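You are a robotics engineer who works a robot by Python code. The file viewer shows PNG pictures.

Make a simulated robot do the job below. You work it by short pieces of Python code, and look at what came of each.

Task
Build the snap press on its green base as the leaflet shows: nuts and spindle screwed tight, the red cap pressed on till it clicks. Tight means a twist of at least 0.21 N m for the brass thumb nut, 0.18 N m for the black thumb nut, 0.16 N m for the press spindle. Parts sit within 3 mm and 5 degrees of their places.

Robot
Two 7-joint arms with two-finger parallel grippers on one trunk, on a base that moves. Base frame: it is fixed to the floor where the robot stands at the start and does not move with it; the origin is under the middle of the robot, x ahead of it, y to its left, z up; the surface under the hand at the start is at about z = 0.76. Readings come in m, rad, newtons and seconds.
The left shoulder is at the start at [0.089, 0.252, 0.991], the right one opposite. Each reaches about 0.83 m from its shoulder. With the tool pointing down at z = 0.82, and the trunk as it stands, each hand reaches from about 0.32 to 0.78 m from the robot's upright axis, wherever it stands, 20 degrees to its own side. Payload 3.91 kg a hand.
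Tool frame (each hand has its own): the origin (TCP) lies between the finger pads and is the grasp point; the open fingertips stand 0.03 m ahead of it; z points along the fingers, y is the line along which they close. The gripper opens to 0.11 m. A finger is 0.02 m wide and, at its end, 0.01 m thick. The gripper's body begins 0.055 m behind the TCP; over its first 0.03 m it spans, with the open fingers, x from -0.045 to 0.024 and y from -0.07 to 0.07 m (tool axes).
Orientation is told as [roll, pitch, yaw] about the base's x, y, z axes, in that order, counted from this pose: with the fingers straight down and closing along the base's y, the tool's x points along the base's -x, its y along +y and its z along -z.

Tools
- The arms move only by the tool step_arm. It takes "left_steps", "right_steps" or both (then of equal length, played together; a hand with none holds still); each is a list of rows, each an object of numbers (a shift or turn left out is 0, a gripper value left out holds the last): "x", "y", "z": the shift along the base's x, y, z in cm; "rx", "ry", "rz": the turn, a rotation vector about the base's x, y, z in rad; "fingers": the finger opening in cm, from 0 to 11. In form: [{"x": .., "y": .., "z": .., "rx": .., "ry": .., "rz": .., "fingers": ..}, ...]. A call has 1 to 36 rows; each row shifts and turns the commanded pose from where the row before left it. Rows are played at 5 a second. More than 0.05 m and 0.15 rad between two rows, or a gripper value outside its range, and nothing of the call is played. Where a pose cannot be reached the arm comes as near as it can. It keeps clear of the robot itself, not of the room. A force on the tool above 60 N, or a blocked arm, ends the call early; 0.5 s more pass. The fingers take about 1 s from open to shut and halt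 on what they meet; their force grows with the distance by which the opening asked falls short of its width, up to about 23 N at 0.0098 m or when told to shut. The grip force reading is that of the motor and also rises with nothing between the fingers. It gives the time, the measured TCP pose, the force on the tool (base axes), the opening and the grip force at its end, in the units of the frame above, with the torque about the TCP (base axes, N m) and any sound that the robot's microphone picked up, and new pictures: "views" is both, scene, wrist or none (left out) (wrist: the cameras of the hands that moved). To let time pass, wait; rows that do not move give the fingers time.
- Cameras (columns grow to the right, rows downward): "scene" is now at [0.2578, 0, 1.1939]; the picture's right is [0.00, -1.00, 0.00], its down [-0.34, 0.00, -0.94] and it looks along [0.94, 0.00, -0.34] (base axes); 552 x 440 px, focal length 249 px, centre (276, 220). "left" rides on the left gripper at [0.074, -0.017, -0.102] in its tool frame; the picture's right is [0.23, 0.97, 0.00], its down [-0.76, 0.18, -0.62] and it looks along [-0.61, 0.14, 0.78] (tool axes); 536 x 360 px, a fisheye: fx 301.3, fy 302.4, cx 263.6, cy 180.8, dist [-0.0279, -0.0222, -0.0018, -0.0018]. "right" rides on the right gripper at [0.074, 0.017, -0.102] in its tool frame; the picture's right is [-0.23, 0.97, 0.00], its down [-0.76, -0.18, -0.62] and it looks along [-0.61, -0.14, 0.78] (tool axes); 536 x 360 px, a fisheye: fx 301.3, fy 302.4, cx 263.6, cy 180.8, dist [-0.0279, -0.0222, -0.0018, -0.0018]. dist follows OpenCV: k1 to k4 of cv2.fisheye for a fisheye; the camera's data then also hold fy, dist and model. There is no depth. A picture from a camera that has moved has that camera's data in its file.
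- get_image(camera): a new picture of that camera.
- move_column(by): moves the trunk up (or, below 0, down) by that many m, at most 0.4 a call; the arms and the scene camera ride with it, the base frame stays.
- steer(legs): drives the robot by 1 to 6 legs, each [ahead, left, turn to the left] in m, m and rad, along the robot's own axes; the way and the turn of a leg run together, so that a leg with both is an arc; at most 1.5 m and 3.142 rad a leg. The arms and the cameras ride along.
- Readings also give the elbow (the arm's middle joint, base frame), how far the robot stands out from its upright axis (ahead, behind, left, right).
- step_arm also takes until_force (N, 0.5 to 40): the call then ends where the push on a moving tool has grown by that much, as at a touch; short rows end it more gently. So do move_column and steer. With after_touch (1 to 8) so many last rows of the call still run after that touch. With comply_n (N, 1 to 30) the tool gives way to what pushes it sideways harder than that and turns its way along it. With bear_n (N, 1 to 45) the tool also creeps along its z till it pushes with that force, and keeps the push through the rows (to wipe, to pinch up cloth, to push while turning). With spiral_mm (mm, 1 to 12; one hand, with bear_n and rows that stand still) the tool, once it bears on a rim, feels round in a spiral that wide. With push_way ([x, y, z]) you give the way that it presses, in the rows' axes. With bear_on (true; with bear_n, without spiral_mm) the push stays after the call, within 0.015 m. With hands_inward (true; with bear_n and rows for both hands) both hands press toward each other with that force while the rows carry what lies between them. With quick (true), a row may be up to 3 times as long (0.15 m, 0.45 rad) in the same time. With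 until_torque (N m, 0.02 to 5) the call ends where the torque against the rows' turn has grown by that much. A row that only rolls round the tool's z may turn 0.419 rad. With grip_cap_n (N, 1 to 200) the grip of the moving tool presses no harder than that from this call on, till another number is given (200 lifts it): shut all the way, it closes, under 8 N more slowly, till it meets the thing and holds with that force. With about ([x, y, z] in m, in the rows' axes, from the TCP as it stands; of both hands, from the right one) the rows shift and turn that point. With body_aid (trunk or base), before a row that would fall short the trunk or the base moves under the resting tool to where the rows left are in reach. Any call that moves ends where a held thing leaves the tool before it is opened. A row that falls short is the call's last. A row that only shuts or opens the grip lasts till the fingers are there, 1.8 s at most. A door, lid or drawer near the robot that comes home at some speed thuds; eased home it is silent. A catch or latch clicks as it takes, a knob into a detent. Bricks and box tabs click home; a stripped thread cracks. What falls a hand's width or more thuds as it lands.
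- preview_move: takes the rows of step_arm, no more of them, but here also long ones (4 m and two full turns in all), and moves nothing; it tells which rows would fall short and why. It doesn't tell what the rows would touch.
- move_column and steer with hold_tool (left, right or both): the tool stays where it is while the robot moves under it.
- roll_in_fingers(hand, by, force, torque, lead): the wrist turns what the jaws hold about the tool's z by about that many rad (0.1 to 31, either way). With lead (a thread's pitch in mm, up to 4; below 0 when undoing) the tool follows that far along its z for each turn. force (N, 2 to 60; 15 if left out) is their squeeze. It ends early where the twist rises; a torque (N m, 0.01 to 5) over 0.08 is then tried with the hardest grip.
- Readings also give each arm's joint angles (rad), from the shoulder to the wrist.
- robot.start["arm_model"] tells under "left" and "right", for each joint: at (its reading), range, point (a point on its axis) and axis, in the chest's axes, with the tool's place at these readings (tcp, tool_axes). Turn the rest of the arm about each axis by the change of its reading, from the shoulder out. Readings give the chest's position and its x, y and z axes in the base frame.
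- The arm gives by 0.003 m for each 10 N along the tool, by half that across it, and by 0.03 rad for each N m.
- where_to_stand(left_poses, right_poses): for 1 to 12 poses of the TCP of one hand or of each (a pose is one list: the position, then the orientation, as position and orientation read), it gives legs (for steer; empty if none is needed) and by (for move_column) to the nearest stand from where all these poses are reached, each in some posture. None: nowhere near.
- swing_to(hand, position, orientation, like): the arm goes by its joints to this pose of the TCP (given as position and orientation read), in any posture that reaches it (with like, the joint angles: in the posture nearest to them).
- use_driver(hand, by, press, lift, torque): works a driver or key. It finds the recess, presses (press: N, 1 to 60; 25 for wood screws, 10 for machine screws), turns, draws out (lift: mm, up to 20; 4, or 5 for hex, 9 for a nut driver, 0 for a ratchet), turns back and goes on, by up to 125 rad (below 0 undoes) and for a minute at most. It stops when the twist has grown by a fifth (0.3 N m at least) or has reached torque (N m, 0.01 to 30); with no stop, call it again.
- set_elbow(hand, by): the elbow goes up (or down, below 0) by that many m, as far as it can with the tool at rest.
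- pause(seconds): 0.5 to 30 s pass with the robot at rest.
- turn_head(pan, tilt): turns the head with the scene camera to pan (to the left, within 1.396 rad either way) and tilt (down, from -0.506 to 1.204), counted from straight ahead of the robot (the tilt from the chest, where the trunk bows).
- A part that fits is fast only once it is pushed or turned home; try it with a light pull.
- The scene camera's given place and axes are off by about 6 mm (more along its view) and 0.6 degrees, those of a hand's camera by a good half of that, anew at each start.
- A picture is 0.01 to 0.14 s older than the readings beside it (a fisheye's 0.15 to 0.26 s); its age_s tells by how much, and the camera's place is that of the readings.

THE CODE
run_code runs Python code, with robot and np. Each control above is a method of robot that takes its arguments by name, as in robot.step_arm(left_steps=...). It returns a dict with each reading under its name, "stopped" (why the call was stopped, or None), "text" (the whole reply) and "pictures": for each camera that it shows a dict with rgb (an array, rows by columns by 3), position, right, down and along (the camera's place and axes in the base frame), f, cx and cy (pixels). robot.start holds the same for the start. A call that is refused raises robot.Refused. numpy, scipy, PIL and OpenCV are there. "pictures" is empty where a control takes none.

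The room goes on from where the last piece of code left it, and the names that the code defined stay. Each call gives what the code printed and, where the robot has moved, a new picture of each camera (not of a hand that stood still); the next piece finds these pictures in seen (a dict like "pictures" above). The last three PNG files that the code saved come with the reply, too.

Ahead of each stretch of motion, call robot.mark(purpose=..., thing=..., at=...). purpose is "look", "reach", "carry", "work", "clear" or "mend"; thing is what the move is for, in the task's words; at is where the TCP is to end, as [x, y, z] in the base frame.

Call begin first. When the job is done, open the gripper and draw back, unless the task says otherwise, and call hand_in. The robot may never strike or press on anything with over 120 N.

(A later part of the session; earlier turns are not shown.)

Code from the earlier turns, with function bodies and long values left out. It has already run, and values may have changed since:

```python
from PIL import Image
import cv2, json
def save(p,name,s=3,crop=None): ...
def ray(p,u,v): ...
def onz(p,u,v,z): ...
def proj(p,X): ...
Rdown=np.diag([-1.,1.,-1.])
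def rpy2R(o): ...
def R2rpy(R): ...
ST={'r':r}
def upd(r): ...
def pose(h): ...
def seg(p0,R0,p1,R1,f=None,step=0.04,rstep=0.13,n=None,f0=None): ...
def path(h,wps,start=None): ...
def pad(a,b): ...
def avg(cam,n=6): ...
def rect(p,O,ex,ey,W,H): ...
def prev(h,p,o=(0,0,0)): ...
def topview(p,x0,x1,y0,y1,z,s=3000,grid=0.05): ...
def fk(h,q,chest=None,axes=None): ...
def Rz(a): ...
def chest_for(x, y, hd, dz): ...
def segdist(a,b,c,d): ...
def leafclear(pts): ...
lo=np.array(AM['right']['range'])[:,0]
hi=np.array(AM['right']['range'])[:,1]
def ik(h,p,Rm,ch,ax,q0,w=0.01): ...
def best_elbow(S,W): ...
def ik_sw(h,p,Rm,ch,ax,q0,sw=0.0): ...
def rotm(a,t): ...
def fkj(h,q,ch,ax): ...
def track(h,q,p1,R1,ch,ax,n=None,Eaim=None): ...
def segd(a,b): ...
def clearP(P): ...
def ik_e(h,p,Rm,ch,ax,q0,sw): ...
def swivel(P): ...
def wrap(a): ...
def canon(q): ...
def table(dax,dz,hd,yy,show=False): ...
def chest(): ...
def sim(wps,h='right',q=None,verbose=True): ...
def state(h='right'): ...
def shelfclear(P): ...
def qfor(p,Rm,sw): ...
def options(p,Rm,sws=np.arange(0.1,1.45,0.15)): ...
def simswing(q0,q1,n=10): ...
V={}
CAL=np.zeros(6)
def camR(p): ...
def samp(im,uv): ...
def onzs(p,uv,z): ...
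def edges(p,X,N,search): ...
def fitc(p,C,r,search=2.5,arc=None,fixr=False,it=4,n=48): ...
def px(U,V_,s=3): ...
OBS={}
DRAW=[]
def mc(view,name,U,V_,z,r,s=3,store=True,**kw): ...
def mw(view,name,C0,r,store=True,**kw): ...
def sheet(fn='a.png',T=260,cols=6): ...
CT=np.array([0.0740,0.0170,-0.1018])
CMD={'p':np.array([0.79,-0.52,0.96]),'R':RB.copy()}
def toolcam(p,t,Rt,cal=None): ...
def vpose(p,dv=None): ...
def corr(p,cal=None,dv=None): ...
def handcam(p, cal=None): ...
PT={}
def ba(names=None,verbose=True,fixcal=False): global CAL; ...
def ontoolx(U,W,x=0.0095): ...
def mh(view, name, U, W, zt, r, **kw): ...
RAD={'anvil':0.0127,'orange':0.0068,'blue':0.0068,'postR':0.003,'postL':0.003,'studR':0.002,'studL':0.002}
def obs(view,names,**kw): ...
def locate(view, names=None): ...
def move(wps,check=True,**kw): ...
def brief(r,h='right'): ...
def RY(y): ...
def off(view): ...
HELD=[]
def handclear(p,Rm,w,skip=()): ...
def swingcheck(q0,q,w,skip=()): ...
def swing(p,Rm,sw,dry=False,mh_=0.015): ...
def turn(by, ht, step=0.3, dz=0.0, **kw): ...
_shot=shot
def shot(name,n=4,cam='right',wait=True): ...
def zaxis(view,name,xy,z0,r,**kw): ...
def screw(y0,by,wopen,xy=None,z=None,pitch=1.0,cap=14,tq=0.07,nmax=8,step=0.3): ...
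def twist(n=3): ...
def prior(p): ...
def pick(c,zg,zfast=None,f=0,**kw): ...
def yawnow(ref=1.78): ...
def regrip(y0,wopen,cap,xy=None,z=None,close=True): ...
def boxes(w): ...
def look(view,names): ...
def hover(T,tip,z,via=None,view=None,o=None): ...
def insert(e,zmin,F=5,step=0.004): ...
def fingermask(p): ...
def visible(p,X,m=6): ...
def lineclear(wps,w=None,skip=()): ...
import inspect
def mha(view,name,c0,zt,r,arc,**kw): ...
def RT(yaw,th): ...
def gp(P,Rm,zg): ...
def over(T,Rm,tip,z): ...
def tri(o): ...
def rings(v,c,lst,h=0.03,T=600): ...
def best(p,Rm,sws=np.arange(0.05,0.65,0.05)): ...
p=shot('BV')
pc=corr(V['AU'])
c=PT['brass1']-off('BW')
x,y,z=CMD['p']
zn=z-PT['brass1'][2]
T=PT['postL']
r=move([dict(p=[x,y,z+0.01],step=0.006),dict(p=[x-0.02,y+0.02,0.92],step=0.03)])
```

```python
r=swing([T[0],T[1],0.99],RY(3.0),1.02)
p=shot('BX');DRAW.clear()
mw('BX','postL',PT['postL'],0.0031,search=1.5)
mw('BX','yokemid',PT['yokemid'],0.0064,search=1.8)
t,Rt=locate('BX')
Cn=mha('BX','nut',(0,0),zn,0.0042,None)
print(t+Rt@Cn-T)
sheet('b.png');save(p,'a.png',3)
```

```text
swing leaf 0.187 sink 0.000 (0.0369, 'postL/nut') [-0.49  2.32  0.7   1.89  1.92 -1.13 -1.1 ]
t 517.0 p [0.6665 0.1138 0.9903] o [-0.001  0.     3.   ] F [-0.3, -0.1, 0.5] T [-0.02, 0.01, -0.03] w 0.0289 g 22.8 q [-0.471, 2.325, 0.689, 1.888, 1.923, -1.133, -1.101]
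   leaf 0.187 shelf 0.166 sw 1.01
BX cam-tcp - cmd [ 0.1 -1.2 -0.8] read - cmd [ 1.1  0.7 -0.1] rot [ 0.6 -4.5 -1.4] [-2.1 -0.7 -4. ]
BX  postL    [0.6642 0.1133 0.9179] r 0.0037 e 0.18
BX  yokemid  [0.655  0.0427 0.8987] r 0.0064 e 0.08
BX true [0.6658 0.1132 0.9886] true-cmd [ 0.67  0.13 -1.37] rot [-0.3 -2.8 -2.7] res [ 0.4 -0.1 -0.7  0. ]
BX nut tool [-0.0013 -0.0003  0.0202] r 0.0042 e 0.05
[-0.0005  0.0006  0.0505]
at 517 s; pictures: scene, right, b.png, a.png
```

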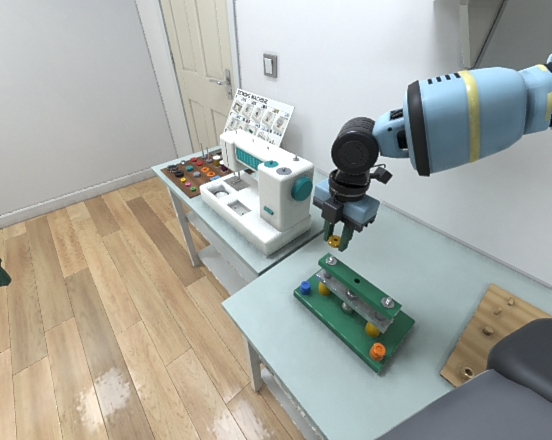

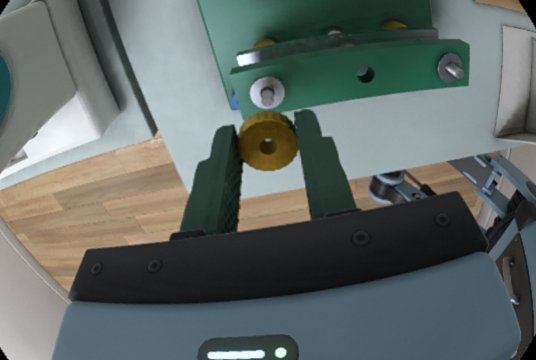

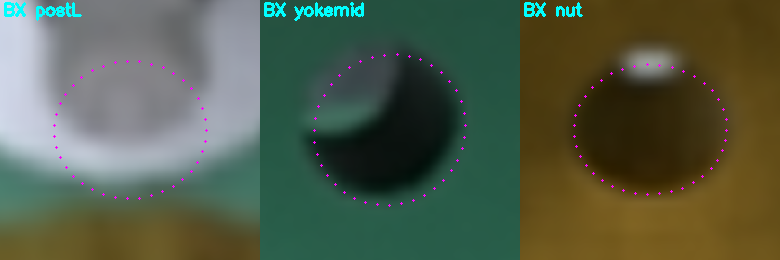

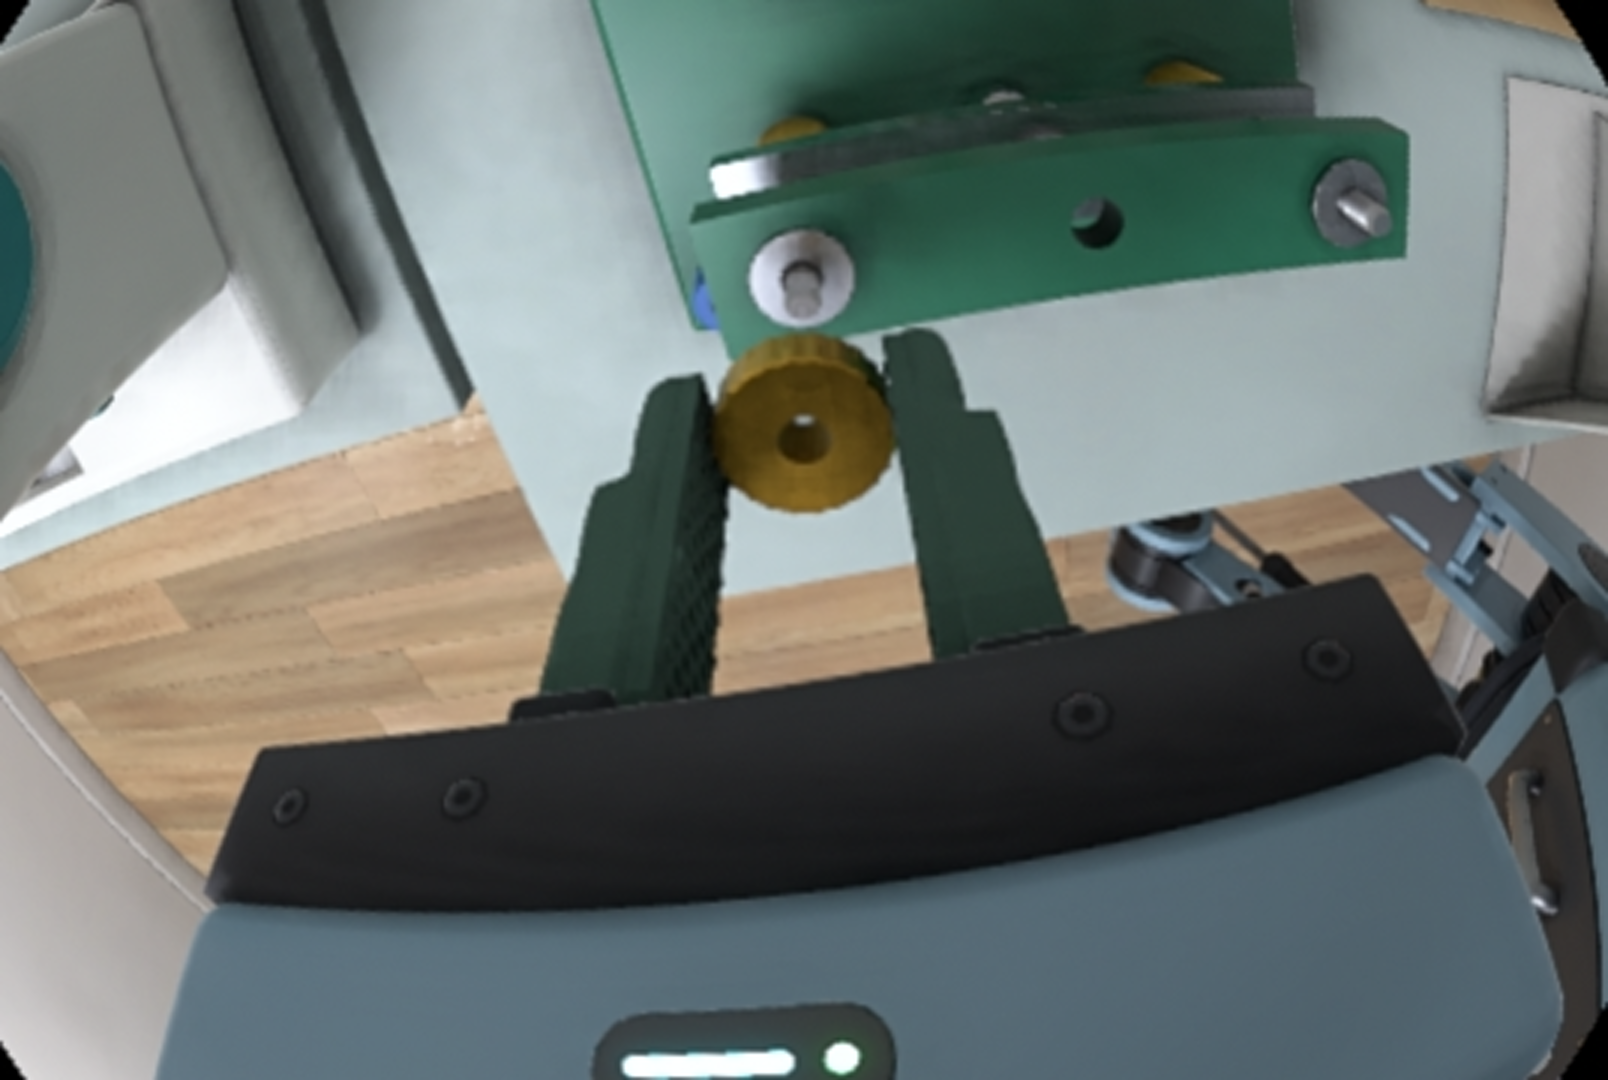

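```python
DRAW.clear();OBS['postL'].pop('BX')
for v,names in (('BQ',['studL']),('BV',['studR'])):
    for n in names: mw(v,n,PT[n],RAD[n],search=1.3)
    locate(v)
for v in ('BU','BV'): mw(v,'yokemid',PT['yokemid'],0.0064,search=2.5)
mw('BQ','wL',[*PT['postL'][:2],0.902],0.0118);mw('BX','wL',[*PT['postL'][:2],0.902],0.0118)
mw('BV','wR',[*PT['postR'][:2],0.902],0.0118);mw('BX','wR',[*PT['postR'][:2],0.902],0.0118,arc=[(-1.2,3.0)])
for n in ('wL','wR'): PT[n]=tri(OBS[n])[0];RAD[n]=0.0118
ba(verbose=False)
print({k:PT[k] for k in ('wL','wR','yokemid','postL','postR')})
t,Rt=vpose(V['BX']);print(off('BX'))
_,r0=mw('BW','nuto',PT['brass1'],0.015,store=False)
hc=handcam(V['BX']);C,r1,e_,uv=fitc(hc,Rdown@np.array([-0.001,0,zn]),0.015);print(r0,r1,Rdown@C)
dcam=zn-(CT[2]+CAL[5]);zn2=zn+dcam*(r0/r1-1);print('zn',zn,zn2)
Cn=mha('BX','nut',(0,0),zn2,0.0042,None);Co=mha('BX','nuto',(0,0),zn2,0.015,None)
print(t+Rt@Cn-PT['postL'],t+Rt@Co-PT['postL'])
sheet('b.png')
```

```text
BQ  studL    [0.7354 0.0735 0.8102] r 0.0018 e 0.04
BQ true [0.6645 0.1126 0.9742] true-cmd [-0.67 -0.5  -0.82] rot [ 0.  -0.5  3.2] res [ 0.1 -0.2]
BV  studR    [ 0.7235 -0.0067  0.8101] r 0.0019 e 0.07
BV true [ 0.6453 -0.0284  0.9747] true-cmd [-0.06  0.34 -0.33] rot [-1.5  0.4  0.9] res [0.1 0.1]
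BU  yokemid  [0.6562 0.0441 0.8987] r 0.0062 e 0.09
BV  yokemid  [0.656  0.0444 0.8987] r 0.0062 e 0.09
BQ  wL       [0.6657 0.1134 0.902 ] r 0.0119 e 0.09
BX  wL       [0.666  0.1128 0.902 ] r 0.0118 e 0.09
BV  wR       [ 0.6457 -0.0253  0.902 ] r 0.0119 e 0.07
BX  wR       [ 0.646  -0.0258  0.902 ] r 0.0121 e 0.10
cal [-4.82  2.71 -3.23  2.33 -1.51 -2.53] sd [0.82 0.72 0.63 0.2  0.18 0.32] a 0.0097 cost 176.9 n 377
{'wL': array([0.6656, 0.1127, 0.9033]), 'wR': array([ 0.6456, -0.0258,  0.9033]), 'yokemid': array([0.6558, 0.0433, 0.9002]), 'postL': array([0.6652, 0.1131, 0.9179]), 'postR': array([ 0.6461, -0.0257,  0.9178])}
[ 0.0003  0.0001 -0.0002]
BW  nuto     [ 0.9387 -0.2969  0.7795] r 0.0145 e 0.09
0.014547317908151117 0.014573034049526737 [-0.0012 -0.0002  0.0202]
zn 0.020198806906249644 0.01997905714592784
BX nut tool [-0.0012 -0.0002  0.02  ] r 0.0042 e 0.05
BX nuto tool [-0.0011 -0.0001  0.02  ] r 0.0145 e 0.07
[-0.0009  0.0005  0.0519] [-0.0008  0.0004  0.0519]
at 517 s; pictures: b.png
```

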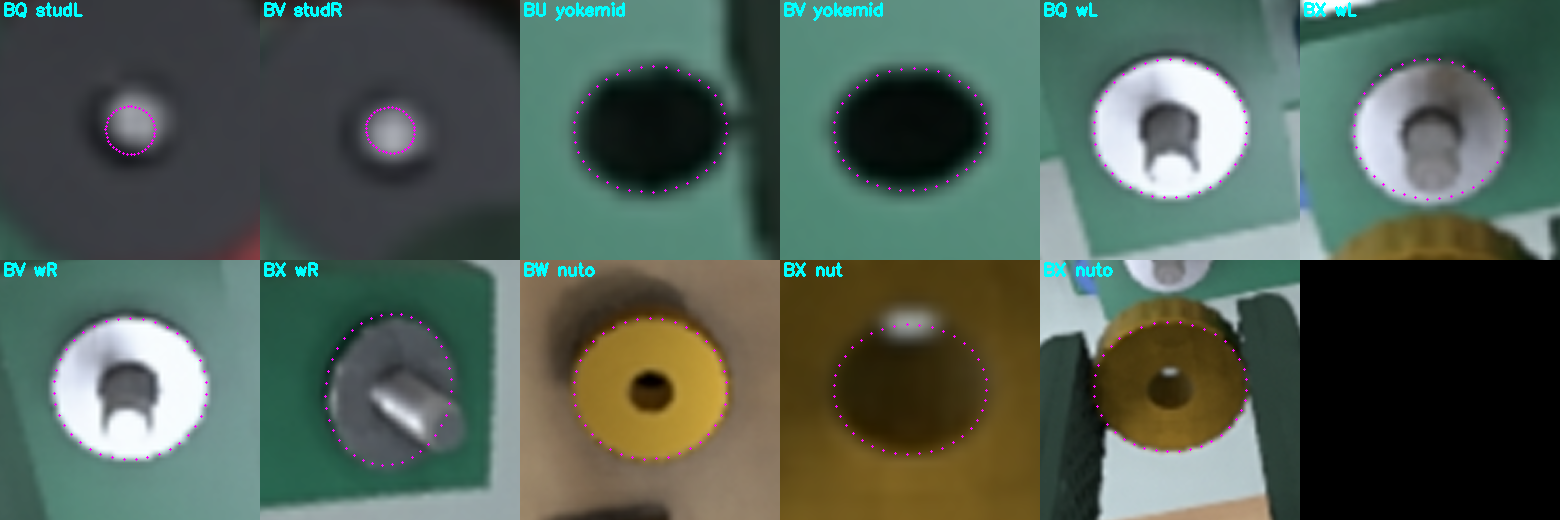

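```python
ht=np.array([-0.0011,-0.0002])
e=t+Rt@np.array([*ht,0.033])-PT['postL'];print(e)
x,y=CMD['p'][:2]-e[:2]
r=move([dict(p=[x,y,0.957],step=0.016),dict(p=[x,y,0.933],step=0.003)],until_force=4)
```

```text
[-0.0008  0.0005  0.0389]
t 520.7 p [0.665  0.1127 0.9416] o [0.002 0.001 2.996] F [-0.1, 0.2, 0.4] T [0.01, 0.01, -0.01] w 0.0289 g 22.4 q [-0.567, 2.344, 0.656, 1.883, 1.852, -1.03, -1.068] stopped in row 10 (right hand): the force on the tool changed by as much as was asked; the commanded pose now lies on the row's line, as far along as the tool got
   leaf 0.183 shelf 0.174 sw 0.97
at 521 s; pictures: scene, right
```

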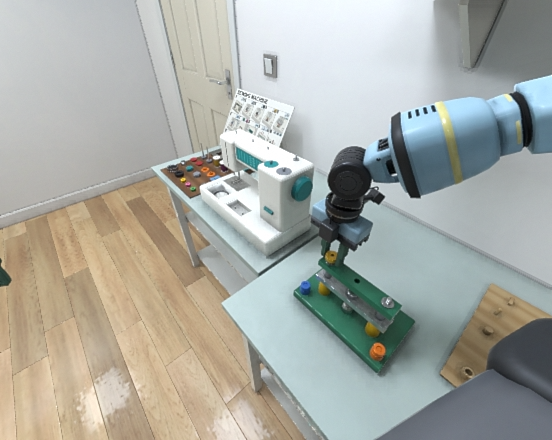

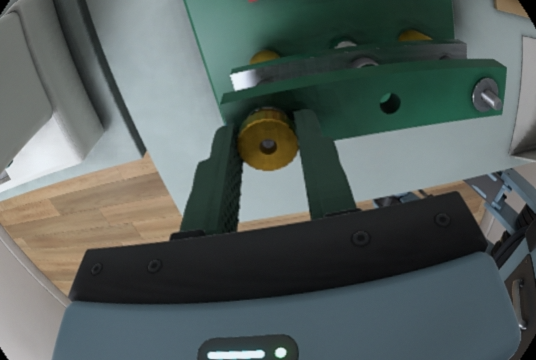

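```python
robot.mark(purpose='work',thing='brass thumb nut',at=[float(PT['postL'][0]),float(PT['postL'][1]),0.936])
z0=CMD['p'][2]
r=turn(3.3,ht,step=0.25,bear_n=4,until_torque=0.12)
print(z0,CMD['p'])
```

```text
t 524.0 p [0.6659 0.1133 0.9419] o [ 0.002 -0.003 -0.308] F [3.5, 0.0, 2.3] T [-0.12, -0.08, 0.02] w 0.0289 g 22.7 q [-0.407, 2.58, 0.34, 1.887, 2.128, -0.766, 2.096]
0.9416 [0.6638 0.1135 0.9419]
at 524 s; pictures: scene, right
```

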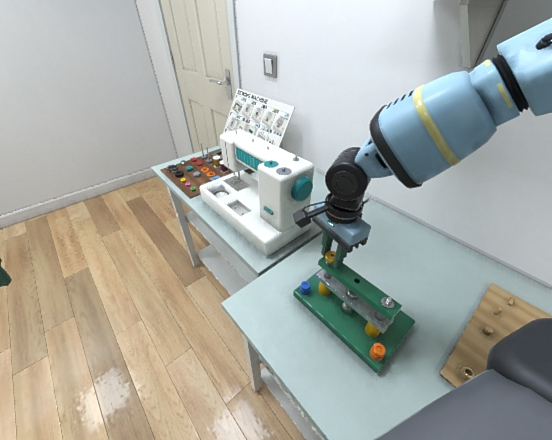

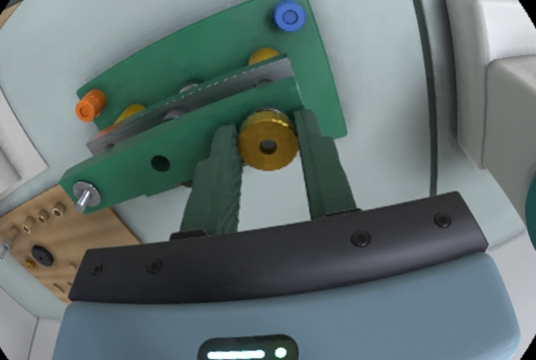

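```python
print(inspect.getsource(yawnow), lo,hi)
regrip(3.6,3.7,200,xy=[0.6653,0.1131],z=0.941,close=False);state()
r=upd(robot.roll_in_fingers(hand='right',by=31,force=15,torque=0.29,lead=1.25));brief(r);state()
print(r['text'].split('\n')[-1])
```

```text
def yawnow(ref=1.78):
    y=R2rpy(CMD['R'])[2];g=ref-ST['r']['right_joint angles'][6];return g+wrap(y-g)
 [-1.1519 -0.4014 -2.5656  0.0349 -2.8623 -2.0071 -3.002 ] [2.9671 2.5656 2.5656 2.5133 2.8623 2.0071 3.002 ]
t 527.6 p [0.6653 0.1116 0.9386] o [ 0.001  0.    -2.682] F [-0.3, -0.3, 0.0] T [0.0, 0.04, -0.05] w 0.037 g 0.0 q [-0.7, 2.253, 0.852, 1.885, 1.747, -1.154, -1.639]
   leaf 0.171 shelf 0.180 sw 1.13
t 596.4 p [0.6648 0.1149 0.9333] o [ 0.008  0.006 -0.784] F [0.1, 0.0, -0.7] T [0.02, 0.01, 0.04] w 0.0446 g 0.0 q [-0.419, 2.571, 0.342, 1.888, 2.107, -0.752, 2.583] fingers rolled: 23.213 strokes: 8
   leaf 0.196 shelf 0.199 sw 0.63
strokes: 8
at 596 s; pictures: scene, right
```

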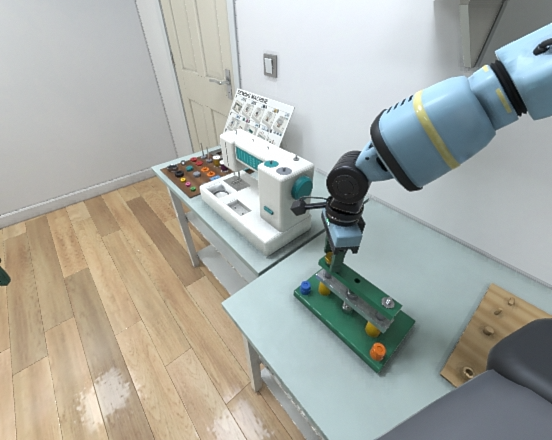

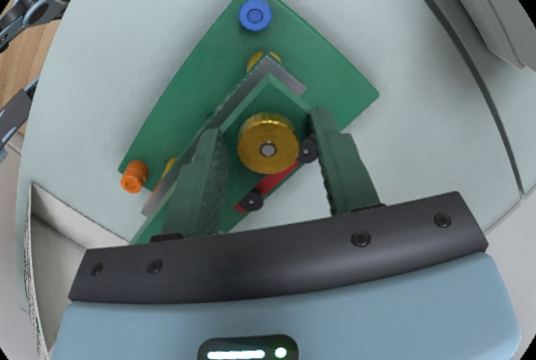

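```python
print(r['text']);print({k:v for k,v in r.items() if not k.startswith(('left_','right_','pictures','text'))})
CMD['p']=np.array([0.6653,0.1131,r['right_position'][2]]);CMD['R']=RY(r['right_orientation'][2])
p=_shot('BY',6,'right');p['free']=False;save(p,'a.png',3)
```

```text
clock: 596.4
left_position: [0.1902, 0.2854, 1.118]
left_orientation: [-0.004, 0.154, -0.595]
left_force: [-0.2, -0.1, -0.2]
left_mean force: [0.15, 0.06, 0.03]
left_wrist_torque: [-0.01, 0.02, -0.03]
left_width: 0.1099
left_gripper_force: 0.1
left_joint angles: [2.419, 0.74, -1.646, 2.009, 1.888, -1.773, -0.442]
left_elbow: [-0.0916, 0.2936, 1.2737]
right_position: [0.6648, 0.1149, 0.9333]
right_orientation: [0.008, 0.006, -0.784]
right_force: [0.1, 0.0, -0.7]
right_mean force: [0.02, -0.12, -0.22]
right_wrist_torque: [0.02, 0.01, 0.04]
right_width: 0.0446
right_gripper_force: 0.0
right_joint angles: [-0.419, 2.571, 0.342, 1.888, 2.107, -0.752, 2.583]
right_elbow: [0.6895, -0.1104, 1.3363]
trunk travel left (down, up): [-0.427, 0.088]
robot x, y, heading: [0.1808, -0.1804, 1.105]
stands out: [0.539, 0.28, 0.52, 0.501]
chest position: [0.1999, -0.1461, 1.1749]
chest axes: [[0.4086, 0.8181, -0.4046], [-0.8946, 0.4468, 0.0], [0.1808, 0.362, 0.9145]]
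head pan, tilt: [-0.4, 0.7]
fingers rolled: 23.213
strokes: 8
{'stopped': None, 'clock': 596.4, 'trunk travel left (down, up)': [-0.427, 0.088], 'robot x, y, heading': [0.1808, -0.1804, 1.105], 'stands out': [0.539, 0.28, 0.52, 0.501], 'chest position': [0.1999, -0.1461, 1.1749], 'chest axes': [[0.4086, 0.8181, -0.4046], [-0.8946, 0.4468, 0.0], [0.1808, 0.362, 0.9145]], 'head pan, tilt': [-0.4, 0.7], 'fingers rolled': 23.213, 'strokes': 8}
BY cam-tcp - cmd [-0.5 -0.1  0.2] read - cmd [-0.5  1.8  0. ] rot [ 7.9 -2.1  1. ] [ 9.9 -1.4 -0. ]
at 596 s; pictures: a.png
```

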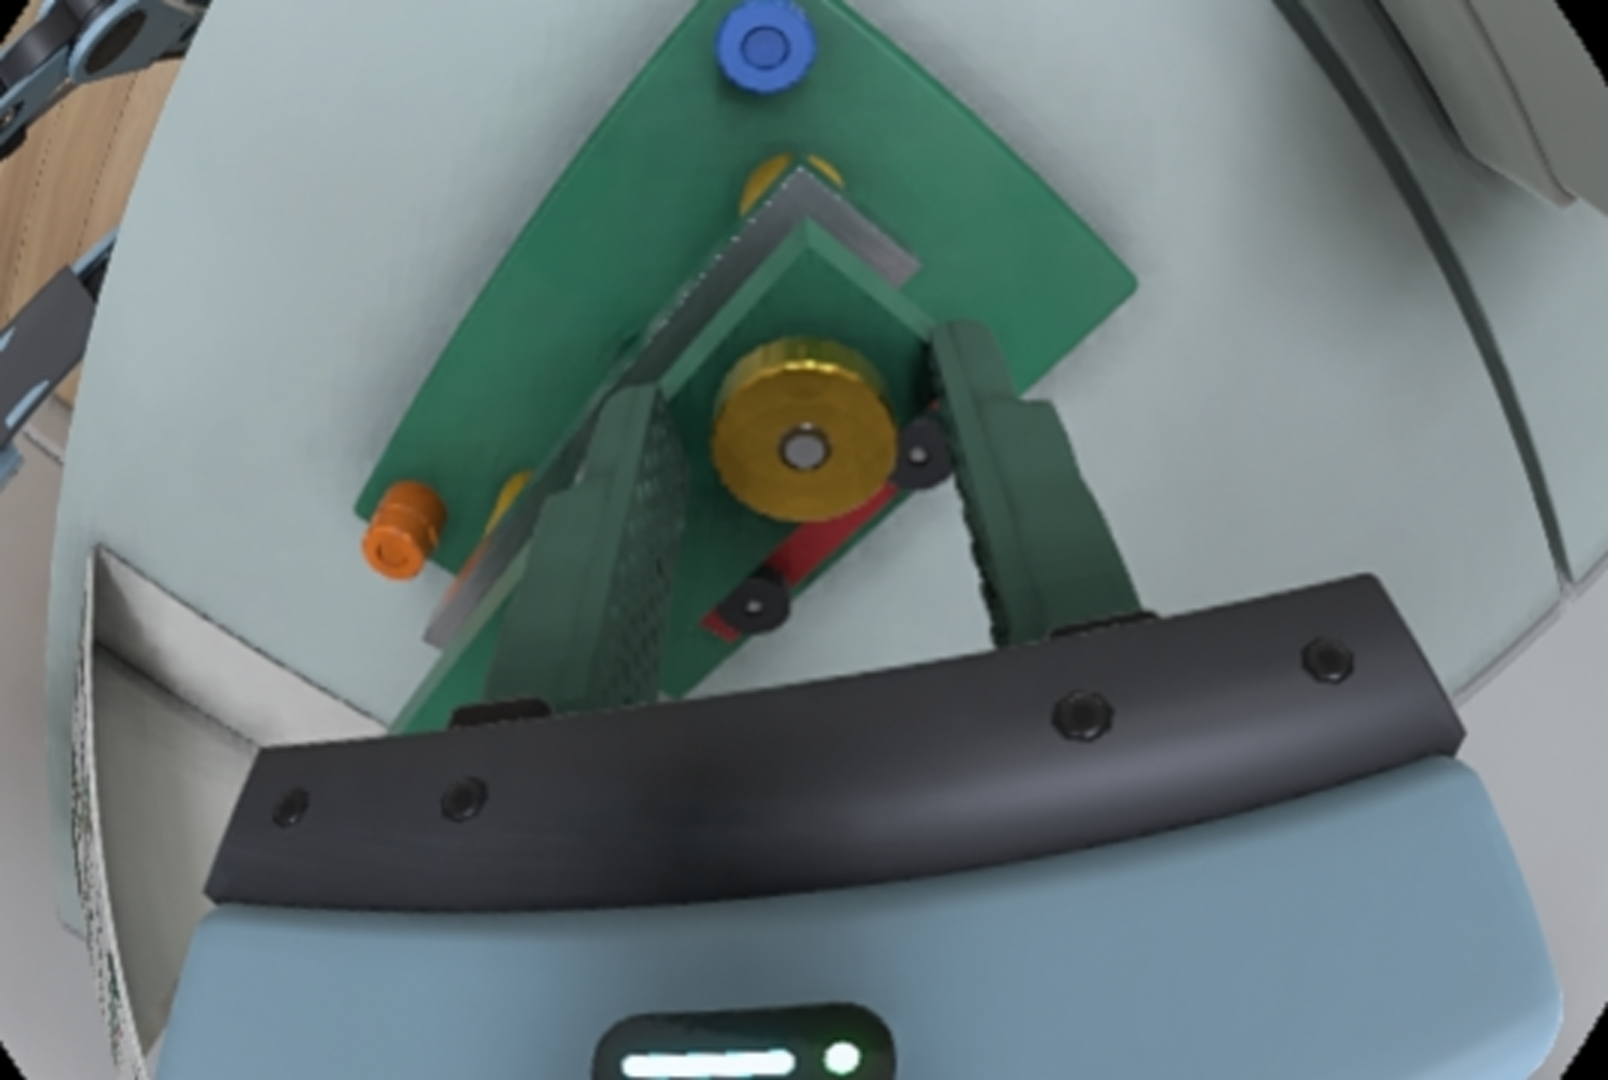

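```python
DRAW.clear()
for n in ('studL','studR'): mw('BY',n,PT[n],RAD[n],search=1.5)
mw('BY','postL',PT['postL'],0.0031,search=1.5)
t,Rt=locate('BY')
zaxis('BY','nuttop',PT['postL'][:2],0.917,0.0145)
for n in ('blue','orange'): mw('BY',n+'die',[*PT[n][:2],0.811],0.0115,store=False);print(PT[n])
sheet('b.png');save(V['BY'],'a.png',10,crop=(220,100,320,190))
```

```text
BY  studL    [0.7335 0.0742 0.8102] r 0.0021 e 0.09
BY  studR    [ 0.7228 -0.0048  0.8102] r 0.0021 e 0.08
BY  postL    [0.6649 0.1141 0.9179] r 0.0029 e 0.04
BY true [0.6649 0.1132 0.934 ] true-cmd [-0.38  0.12  0.67] rot [ 8.2 -2.6  0.5] res [ 0.   0.1  0.1  0.4 -0.1 -0.1]
BY nuttop z 0.9175 side 0.10 mm r 0.0146 e 0.12
BY  bluedie  [0.632  0.1518 0.811 ] r 0.0117 e 0.18
[0.6323 0.151  0.7993]
BY  orangedie [ 0.6033 -0.0525  0.811 ] r 0.0119 e 0.13
[ 0.6039 -0.0527  0.7993]
at 596 s; pictures: b.png, a.png
```

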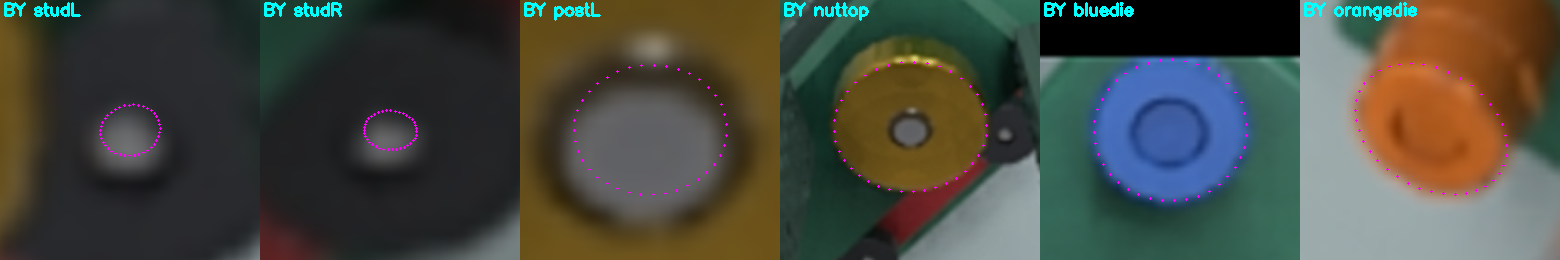

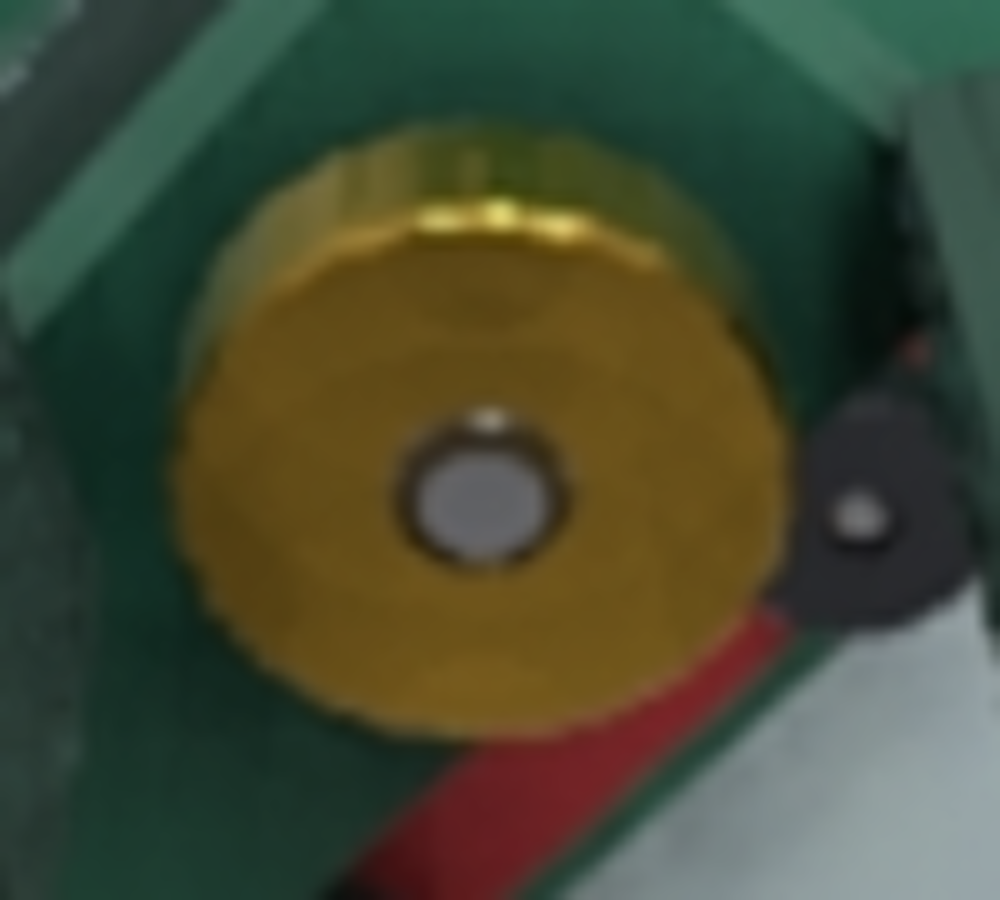

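```python
CMD['p'][2]=0.934
regrip(2.6,4.4,200,xy=[0.6653,0.1131],z=0.9352,close=False);state()
r=upd(robot.roll_in_fingers(hand='right',by=12,force=15,torque=0.29,lead=1.0));brief(r);state()
```

```text
t 598.7 p [0.6647 0.1128 0.9355] o [0.011 0.002 2.606] F [0.2, 0.1, -0.1] T [0.03, 0.04, 0.01] w 0.0446 g 0.1 q [-0.674, 2.267, 0.82, 1.88, 1.772, -1.143, -0.651]
   leaf 0.169 shelf 0.182 sw 1.10
t 649.0 p [0.6661 0.1119 0.9346] o [-0.007  0.004  0.657] F [0.1, 0.5, 0.3] T [0.02, 0.03, -0.01] w 0.0454 g 0.0 q [-0.51, 2.416, 0.546, 1.881, 1.929, -0.944, 1.239] fingers rolled: 11.31 strokes: 6 stopped: the twist at the wrist rose to the torque asked for
   leaf 0.184 shelf 0.180 sw 0.86
at 649 s; pictures: scene, right
```

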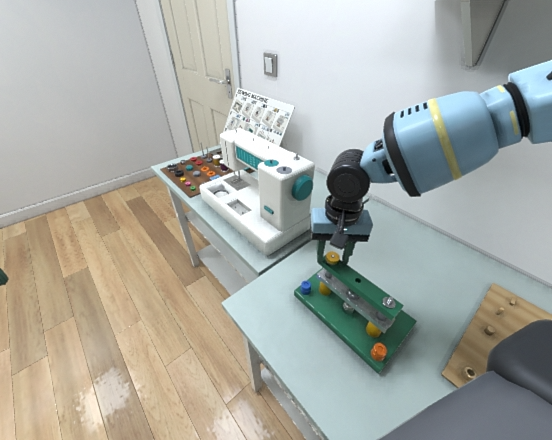

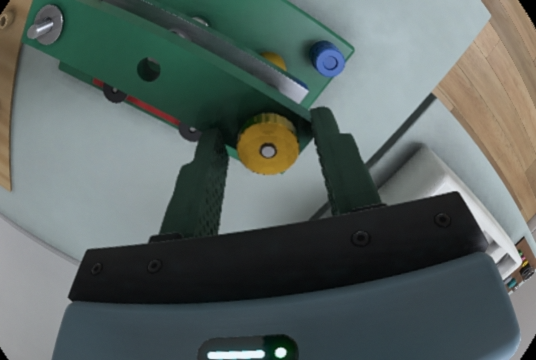

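```python
CMD['p']=np.array([0.6653,0.1131,r['right_position'][2]]);CMD['R']=RY(r['right_orientation'][2])
print({k:v for k,v in r.items() if k.startswith(('chest','trunk','robot'))})
p=_shot('BZ',6,'right');p['free']=False;save(p,'a.png',3);DRAW.clear()
mw('BZ','postL',PT['postL'],0.0031,search=2.5)
mw('BZ','yokemid',PT['yokemid'],0.0064,search=3)
mw('BZ','wR',PT['wR'],0.0118,search=3,arc=[(0.3,5.0)])
t,Rt=locate('BZ')
zaxis('BZ','nuttop',PT['postL'][:2],0.916,0.0145)
mw('BZ','bluedie',[*PT['blue'][:2],0.811],0.0115,store=False);print(PT['blue'])
sheet('b.png');save(V['BZ'],'c.png',10,crop=(220,100,320,190))
```

```text
{'trunk travel left (down, up)': [-0.424, 0.09], 'robot x, y, heading': [0.1808, -0.1804, 1.105], 'chest position': [0.1989, -0.1441, 1.1707], 'chest axes': [[0.4075, 0.816, -0.4099], [-0.8946, 0.4468, 0.0], [0.1831, 0.3667, 0.9121]]}
BZ cam-tcp - cmd [ 0.7 -0.6 -2.6] read - cmd [ 0.8 -1.2  0. ] rot [-10.6   1.4   0.1] [-8.  -1.1  0. ]
BZ  postL    [0.6666 0.1124 0.9179] r 0.0030 e 0.03
BZ  yokemid  [0.6569 0.0428 0.9002] r 0.0064 e 0.04
BZ  wR       [ 0.6467 -0.0262  0.9033] r 0.0120 e 0.07
BZ true [0.6648 0.1128 0.9333] true-cmd [-0.47 -0.31 -1.28] rot [-9.8  0.2  0.6] res [ 0.3 -0.3 -0.   0.1 -0.2  0.1]
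BZ nuttop z 0.9166 side 0.35 mm r 0.0149 e 0.11
BZ  bluedie  [0.6318 0.1518 0.811 ] r 0.0115 e 0.14
[0.6323 0.151  0.7993]
at 649 s; pictures: a.png, b.png, c.png
```

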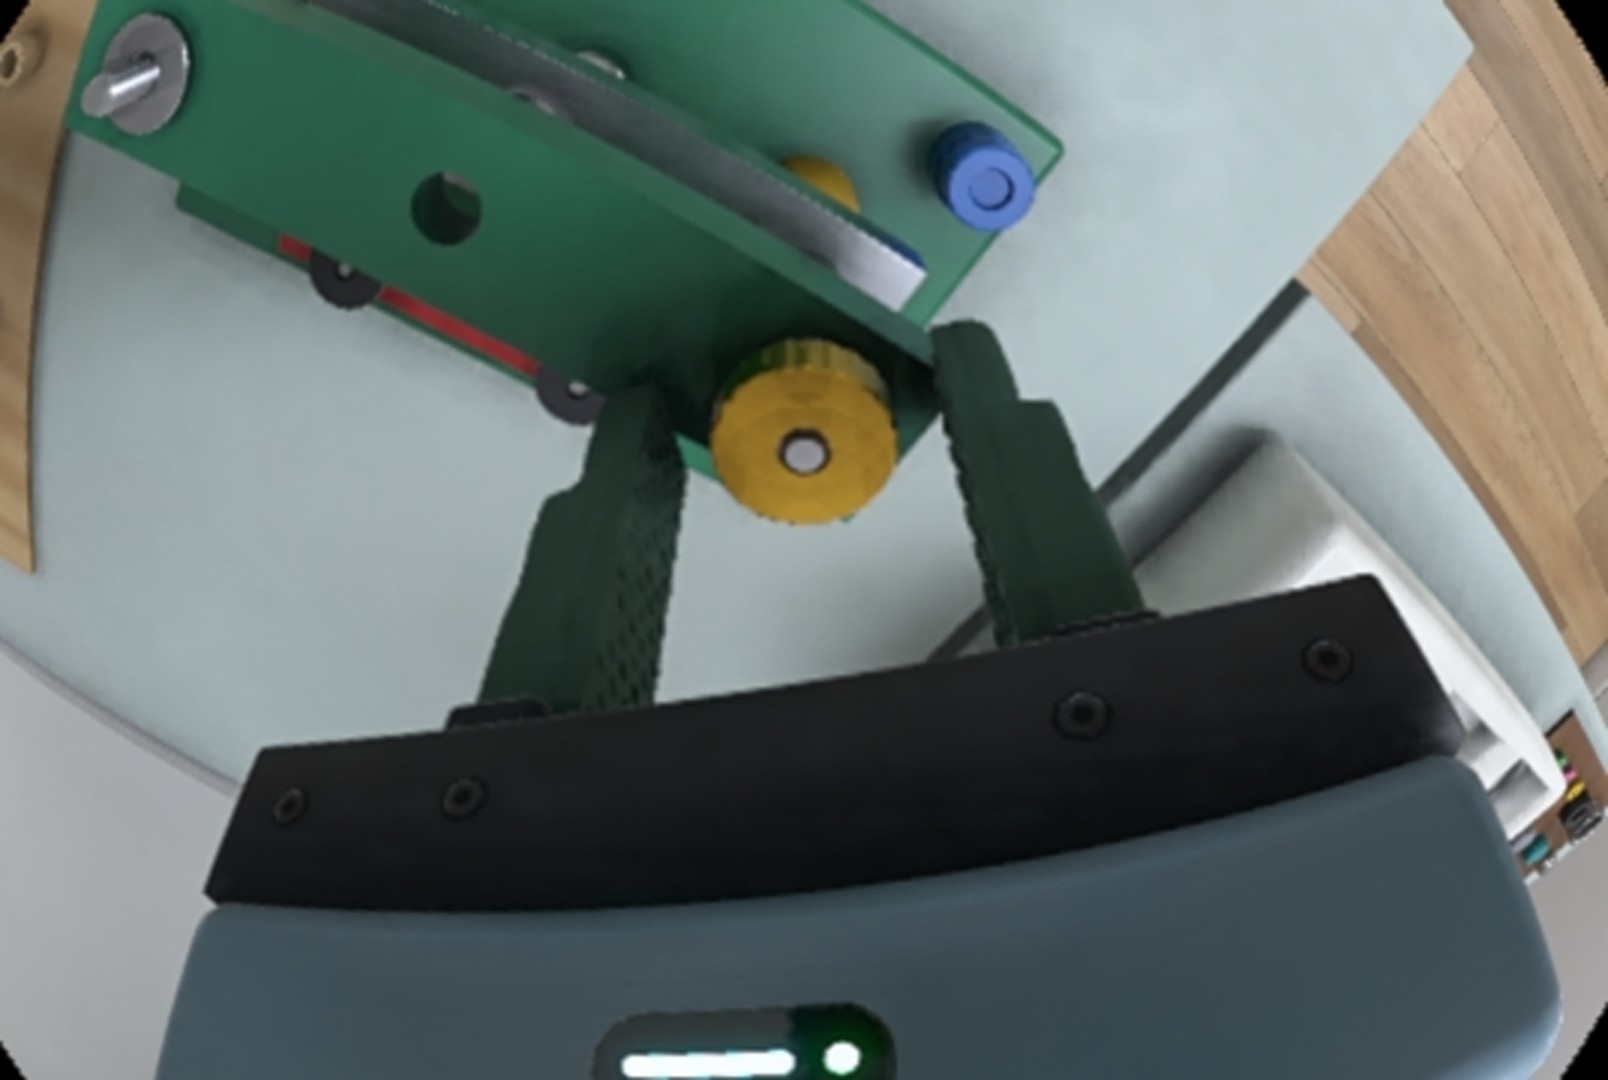

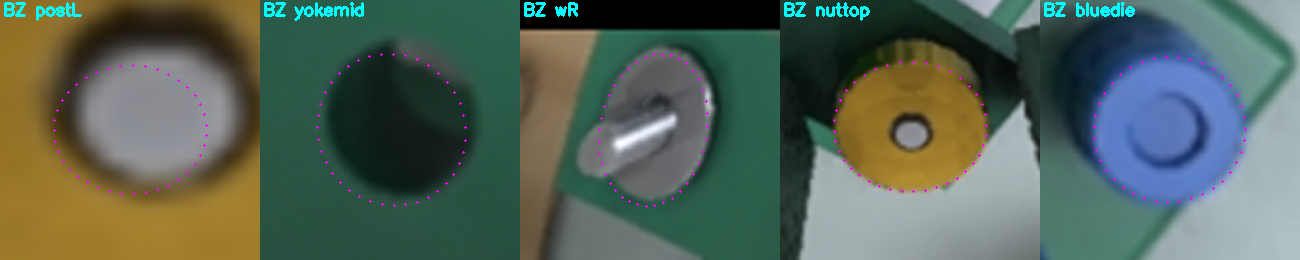

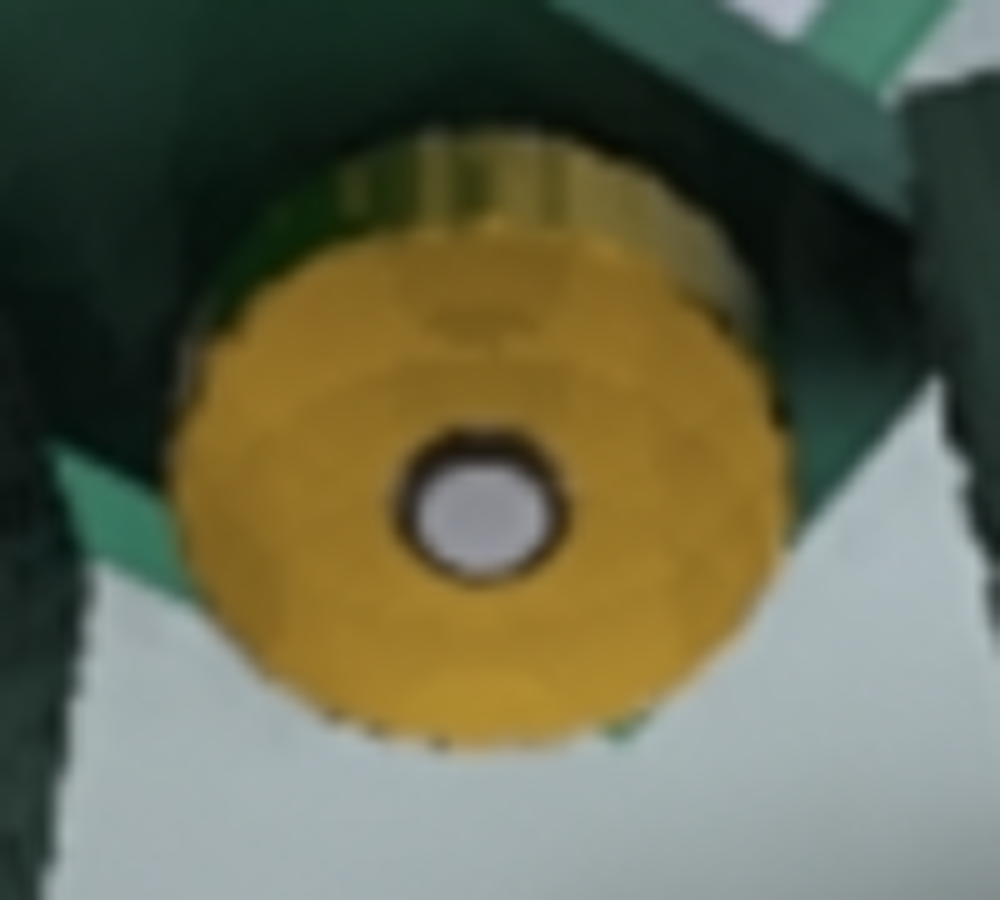

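```python
r=upd(robot.step_arm(right_steps=[{'rx':0.009,'z':0.1,'x':0.03,'y':0.02},{'fingers':0},{}],grip_cap_n=200));brief(r)
y0=r['right_orientation'][2]
r=upd(robot.step_arm(right_steps=[{'rz':-0.025}]*24,until_torque=0.27));brief(r)
print('turned',y0-r['right_orientation'][2])
tz=[r['right_wrist_torque'][2]]
for i in range(2):
    r=upd(robot.pause(seconds=0.5));tz.append(r['right_wrist_torque'][2])
print(tz)
```

```text
t 649.8 p [0.6656 0.1138 0.935 ] o [0.001 0.    0.657] F [-0.2, -1.1, 1.9] T [0.07, 0.06, -0.06] w 0.0281 g 23.1 q [-0.52, 2.395, 0.569, 1.887, 1.902, -0.955, 1.253]
t 650.7 p [0.6657 0.114  0.935 ] o [ 0.001 -0.002  0.639] F [-0.5, 0.2, 0.4] T [-0.14, -0.09, -0.12] w 0.0281 g 23.2 q [-0.538, 2.382, 0.592, 1.885, 1.885, -0.97, 1.276] stopped in row 2 (right hand): the torque grew by the amount asked; the commanded pose is now the measured one
turned 0.018000000000000016
[-0.12, 0.0, -0.01]
at 652 s; pictures: scene, right
```

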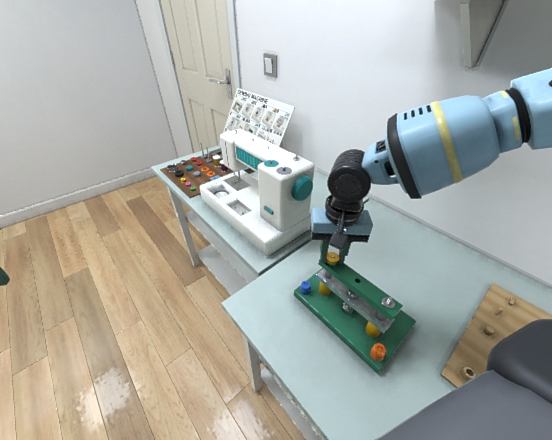

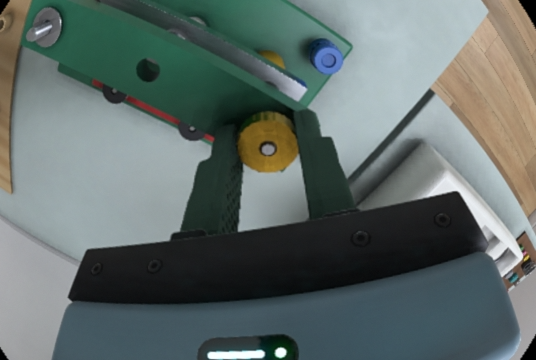

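```python
r=upd(robot.step_arm(right_steps=[{'rz':-0.015},{'rz':-0.015}]));brief(r)
tz=[r['right_wrist_torque'][2]]
for i in range(4):
    g=robot.pause(seconds=0.5);r=upd(g);tz.append(r['right_wrist_torque'][2])
print(tz,np.mean(tz),r['right_orientation'])
```

```text
t 652.5 p [0.6657 0.114  0.935 ] o [-0.001 -0.001  0.626] F [0.6, 0.5, 0.1] T [-0.01, -0.04, 0.32] w 0.0284 g 23.0 q [-0.548, 2.351, 0.637, 1.89, 1.857, -1.012, 1.304]
[0.32, 0.18, 0.13, 0.22, 0.2] 0.21000000000000002 [0.0, -0.003, 0.621]
at 654 s; pictures: scene
```

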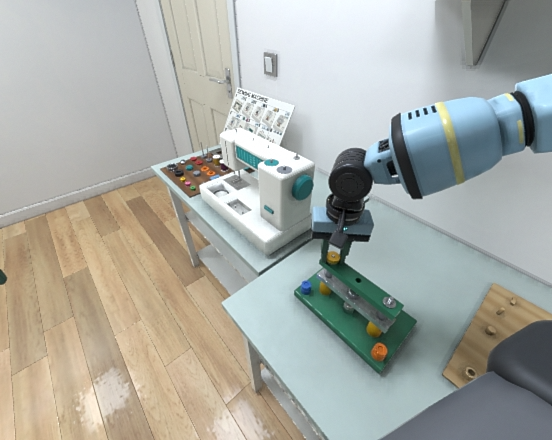

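```python
pa=avg('right',6)
def hold(n=4):
    r=ST['r'];tz=[r['right_wrist_torque'][2]]
    for i in range(n):
        r=upd(robot.pause(seconds=0.5));tz.append(r['right_wrist_torque'][2])
    print(tz,round(np.mean(tz),3),r['right_orientation']);return tz
r=upd(robot.step_arm(right_steps=[{'rz':-0.03}]*3));brief(r)
tz=hold()
pb=avg('right',6)
Image.fromarray(np.hstack([cv2.resize(q_['rgb'][105:185,228:308],None,fx=10,fy=10,interpolation=cv2.INTER_CUBIC) for q_ in (pa,pb)])).save('a.png')
```

```text
t 655.4 p [0.6654 0.1138 0.935 ] o [-0.001 -0.004  0.537] F [0.3, -0.3, 0.8] T [-0.03, 0.02, 0.31] w 0.0291 g 23.4 q [-0.543, 2.358, 0.628, 1.892, 1.862, -1.005, 1.393]
[0.31, 0.24, 0.16, 0.17, 0.1] 0.196 [-0.001, -0.002, 0.53]
at 657 s; pictures: scene, right, a.png
```

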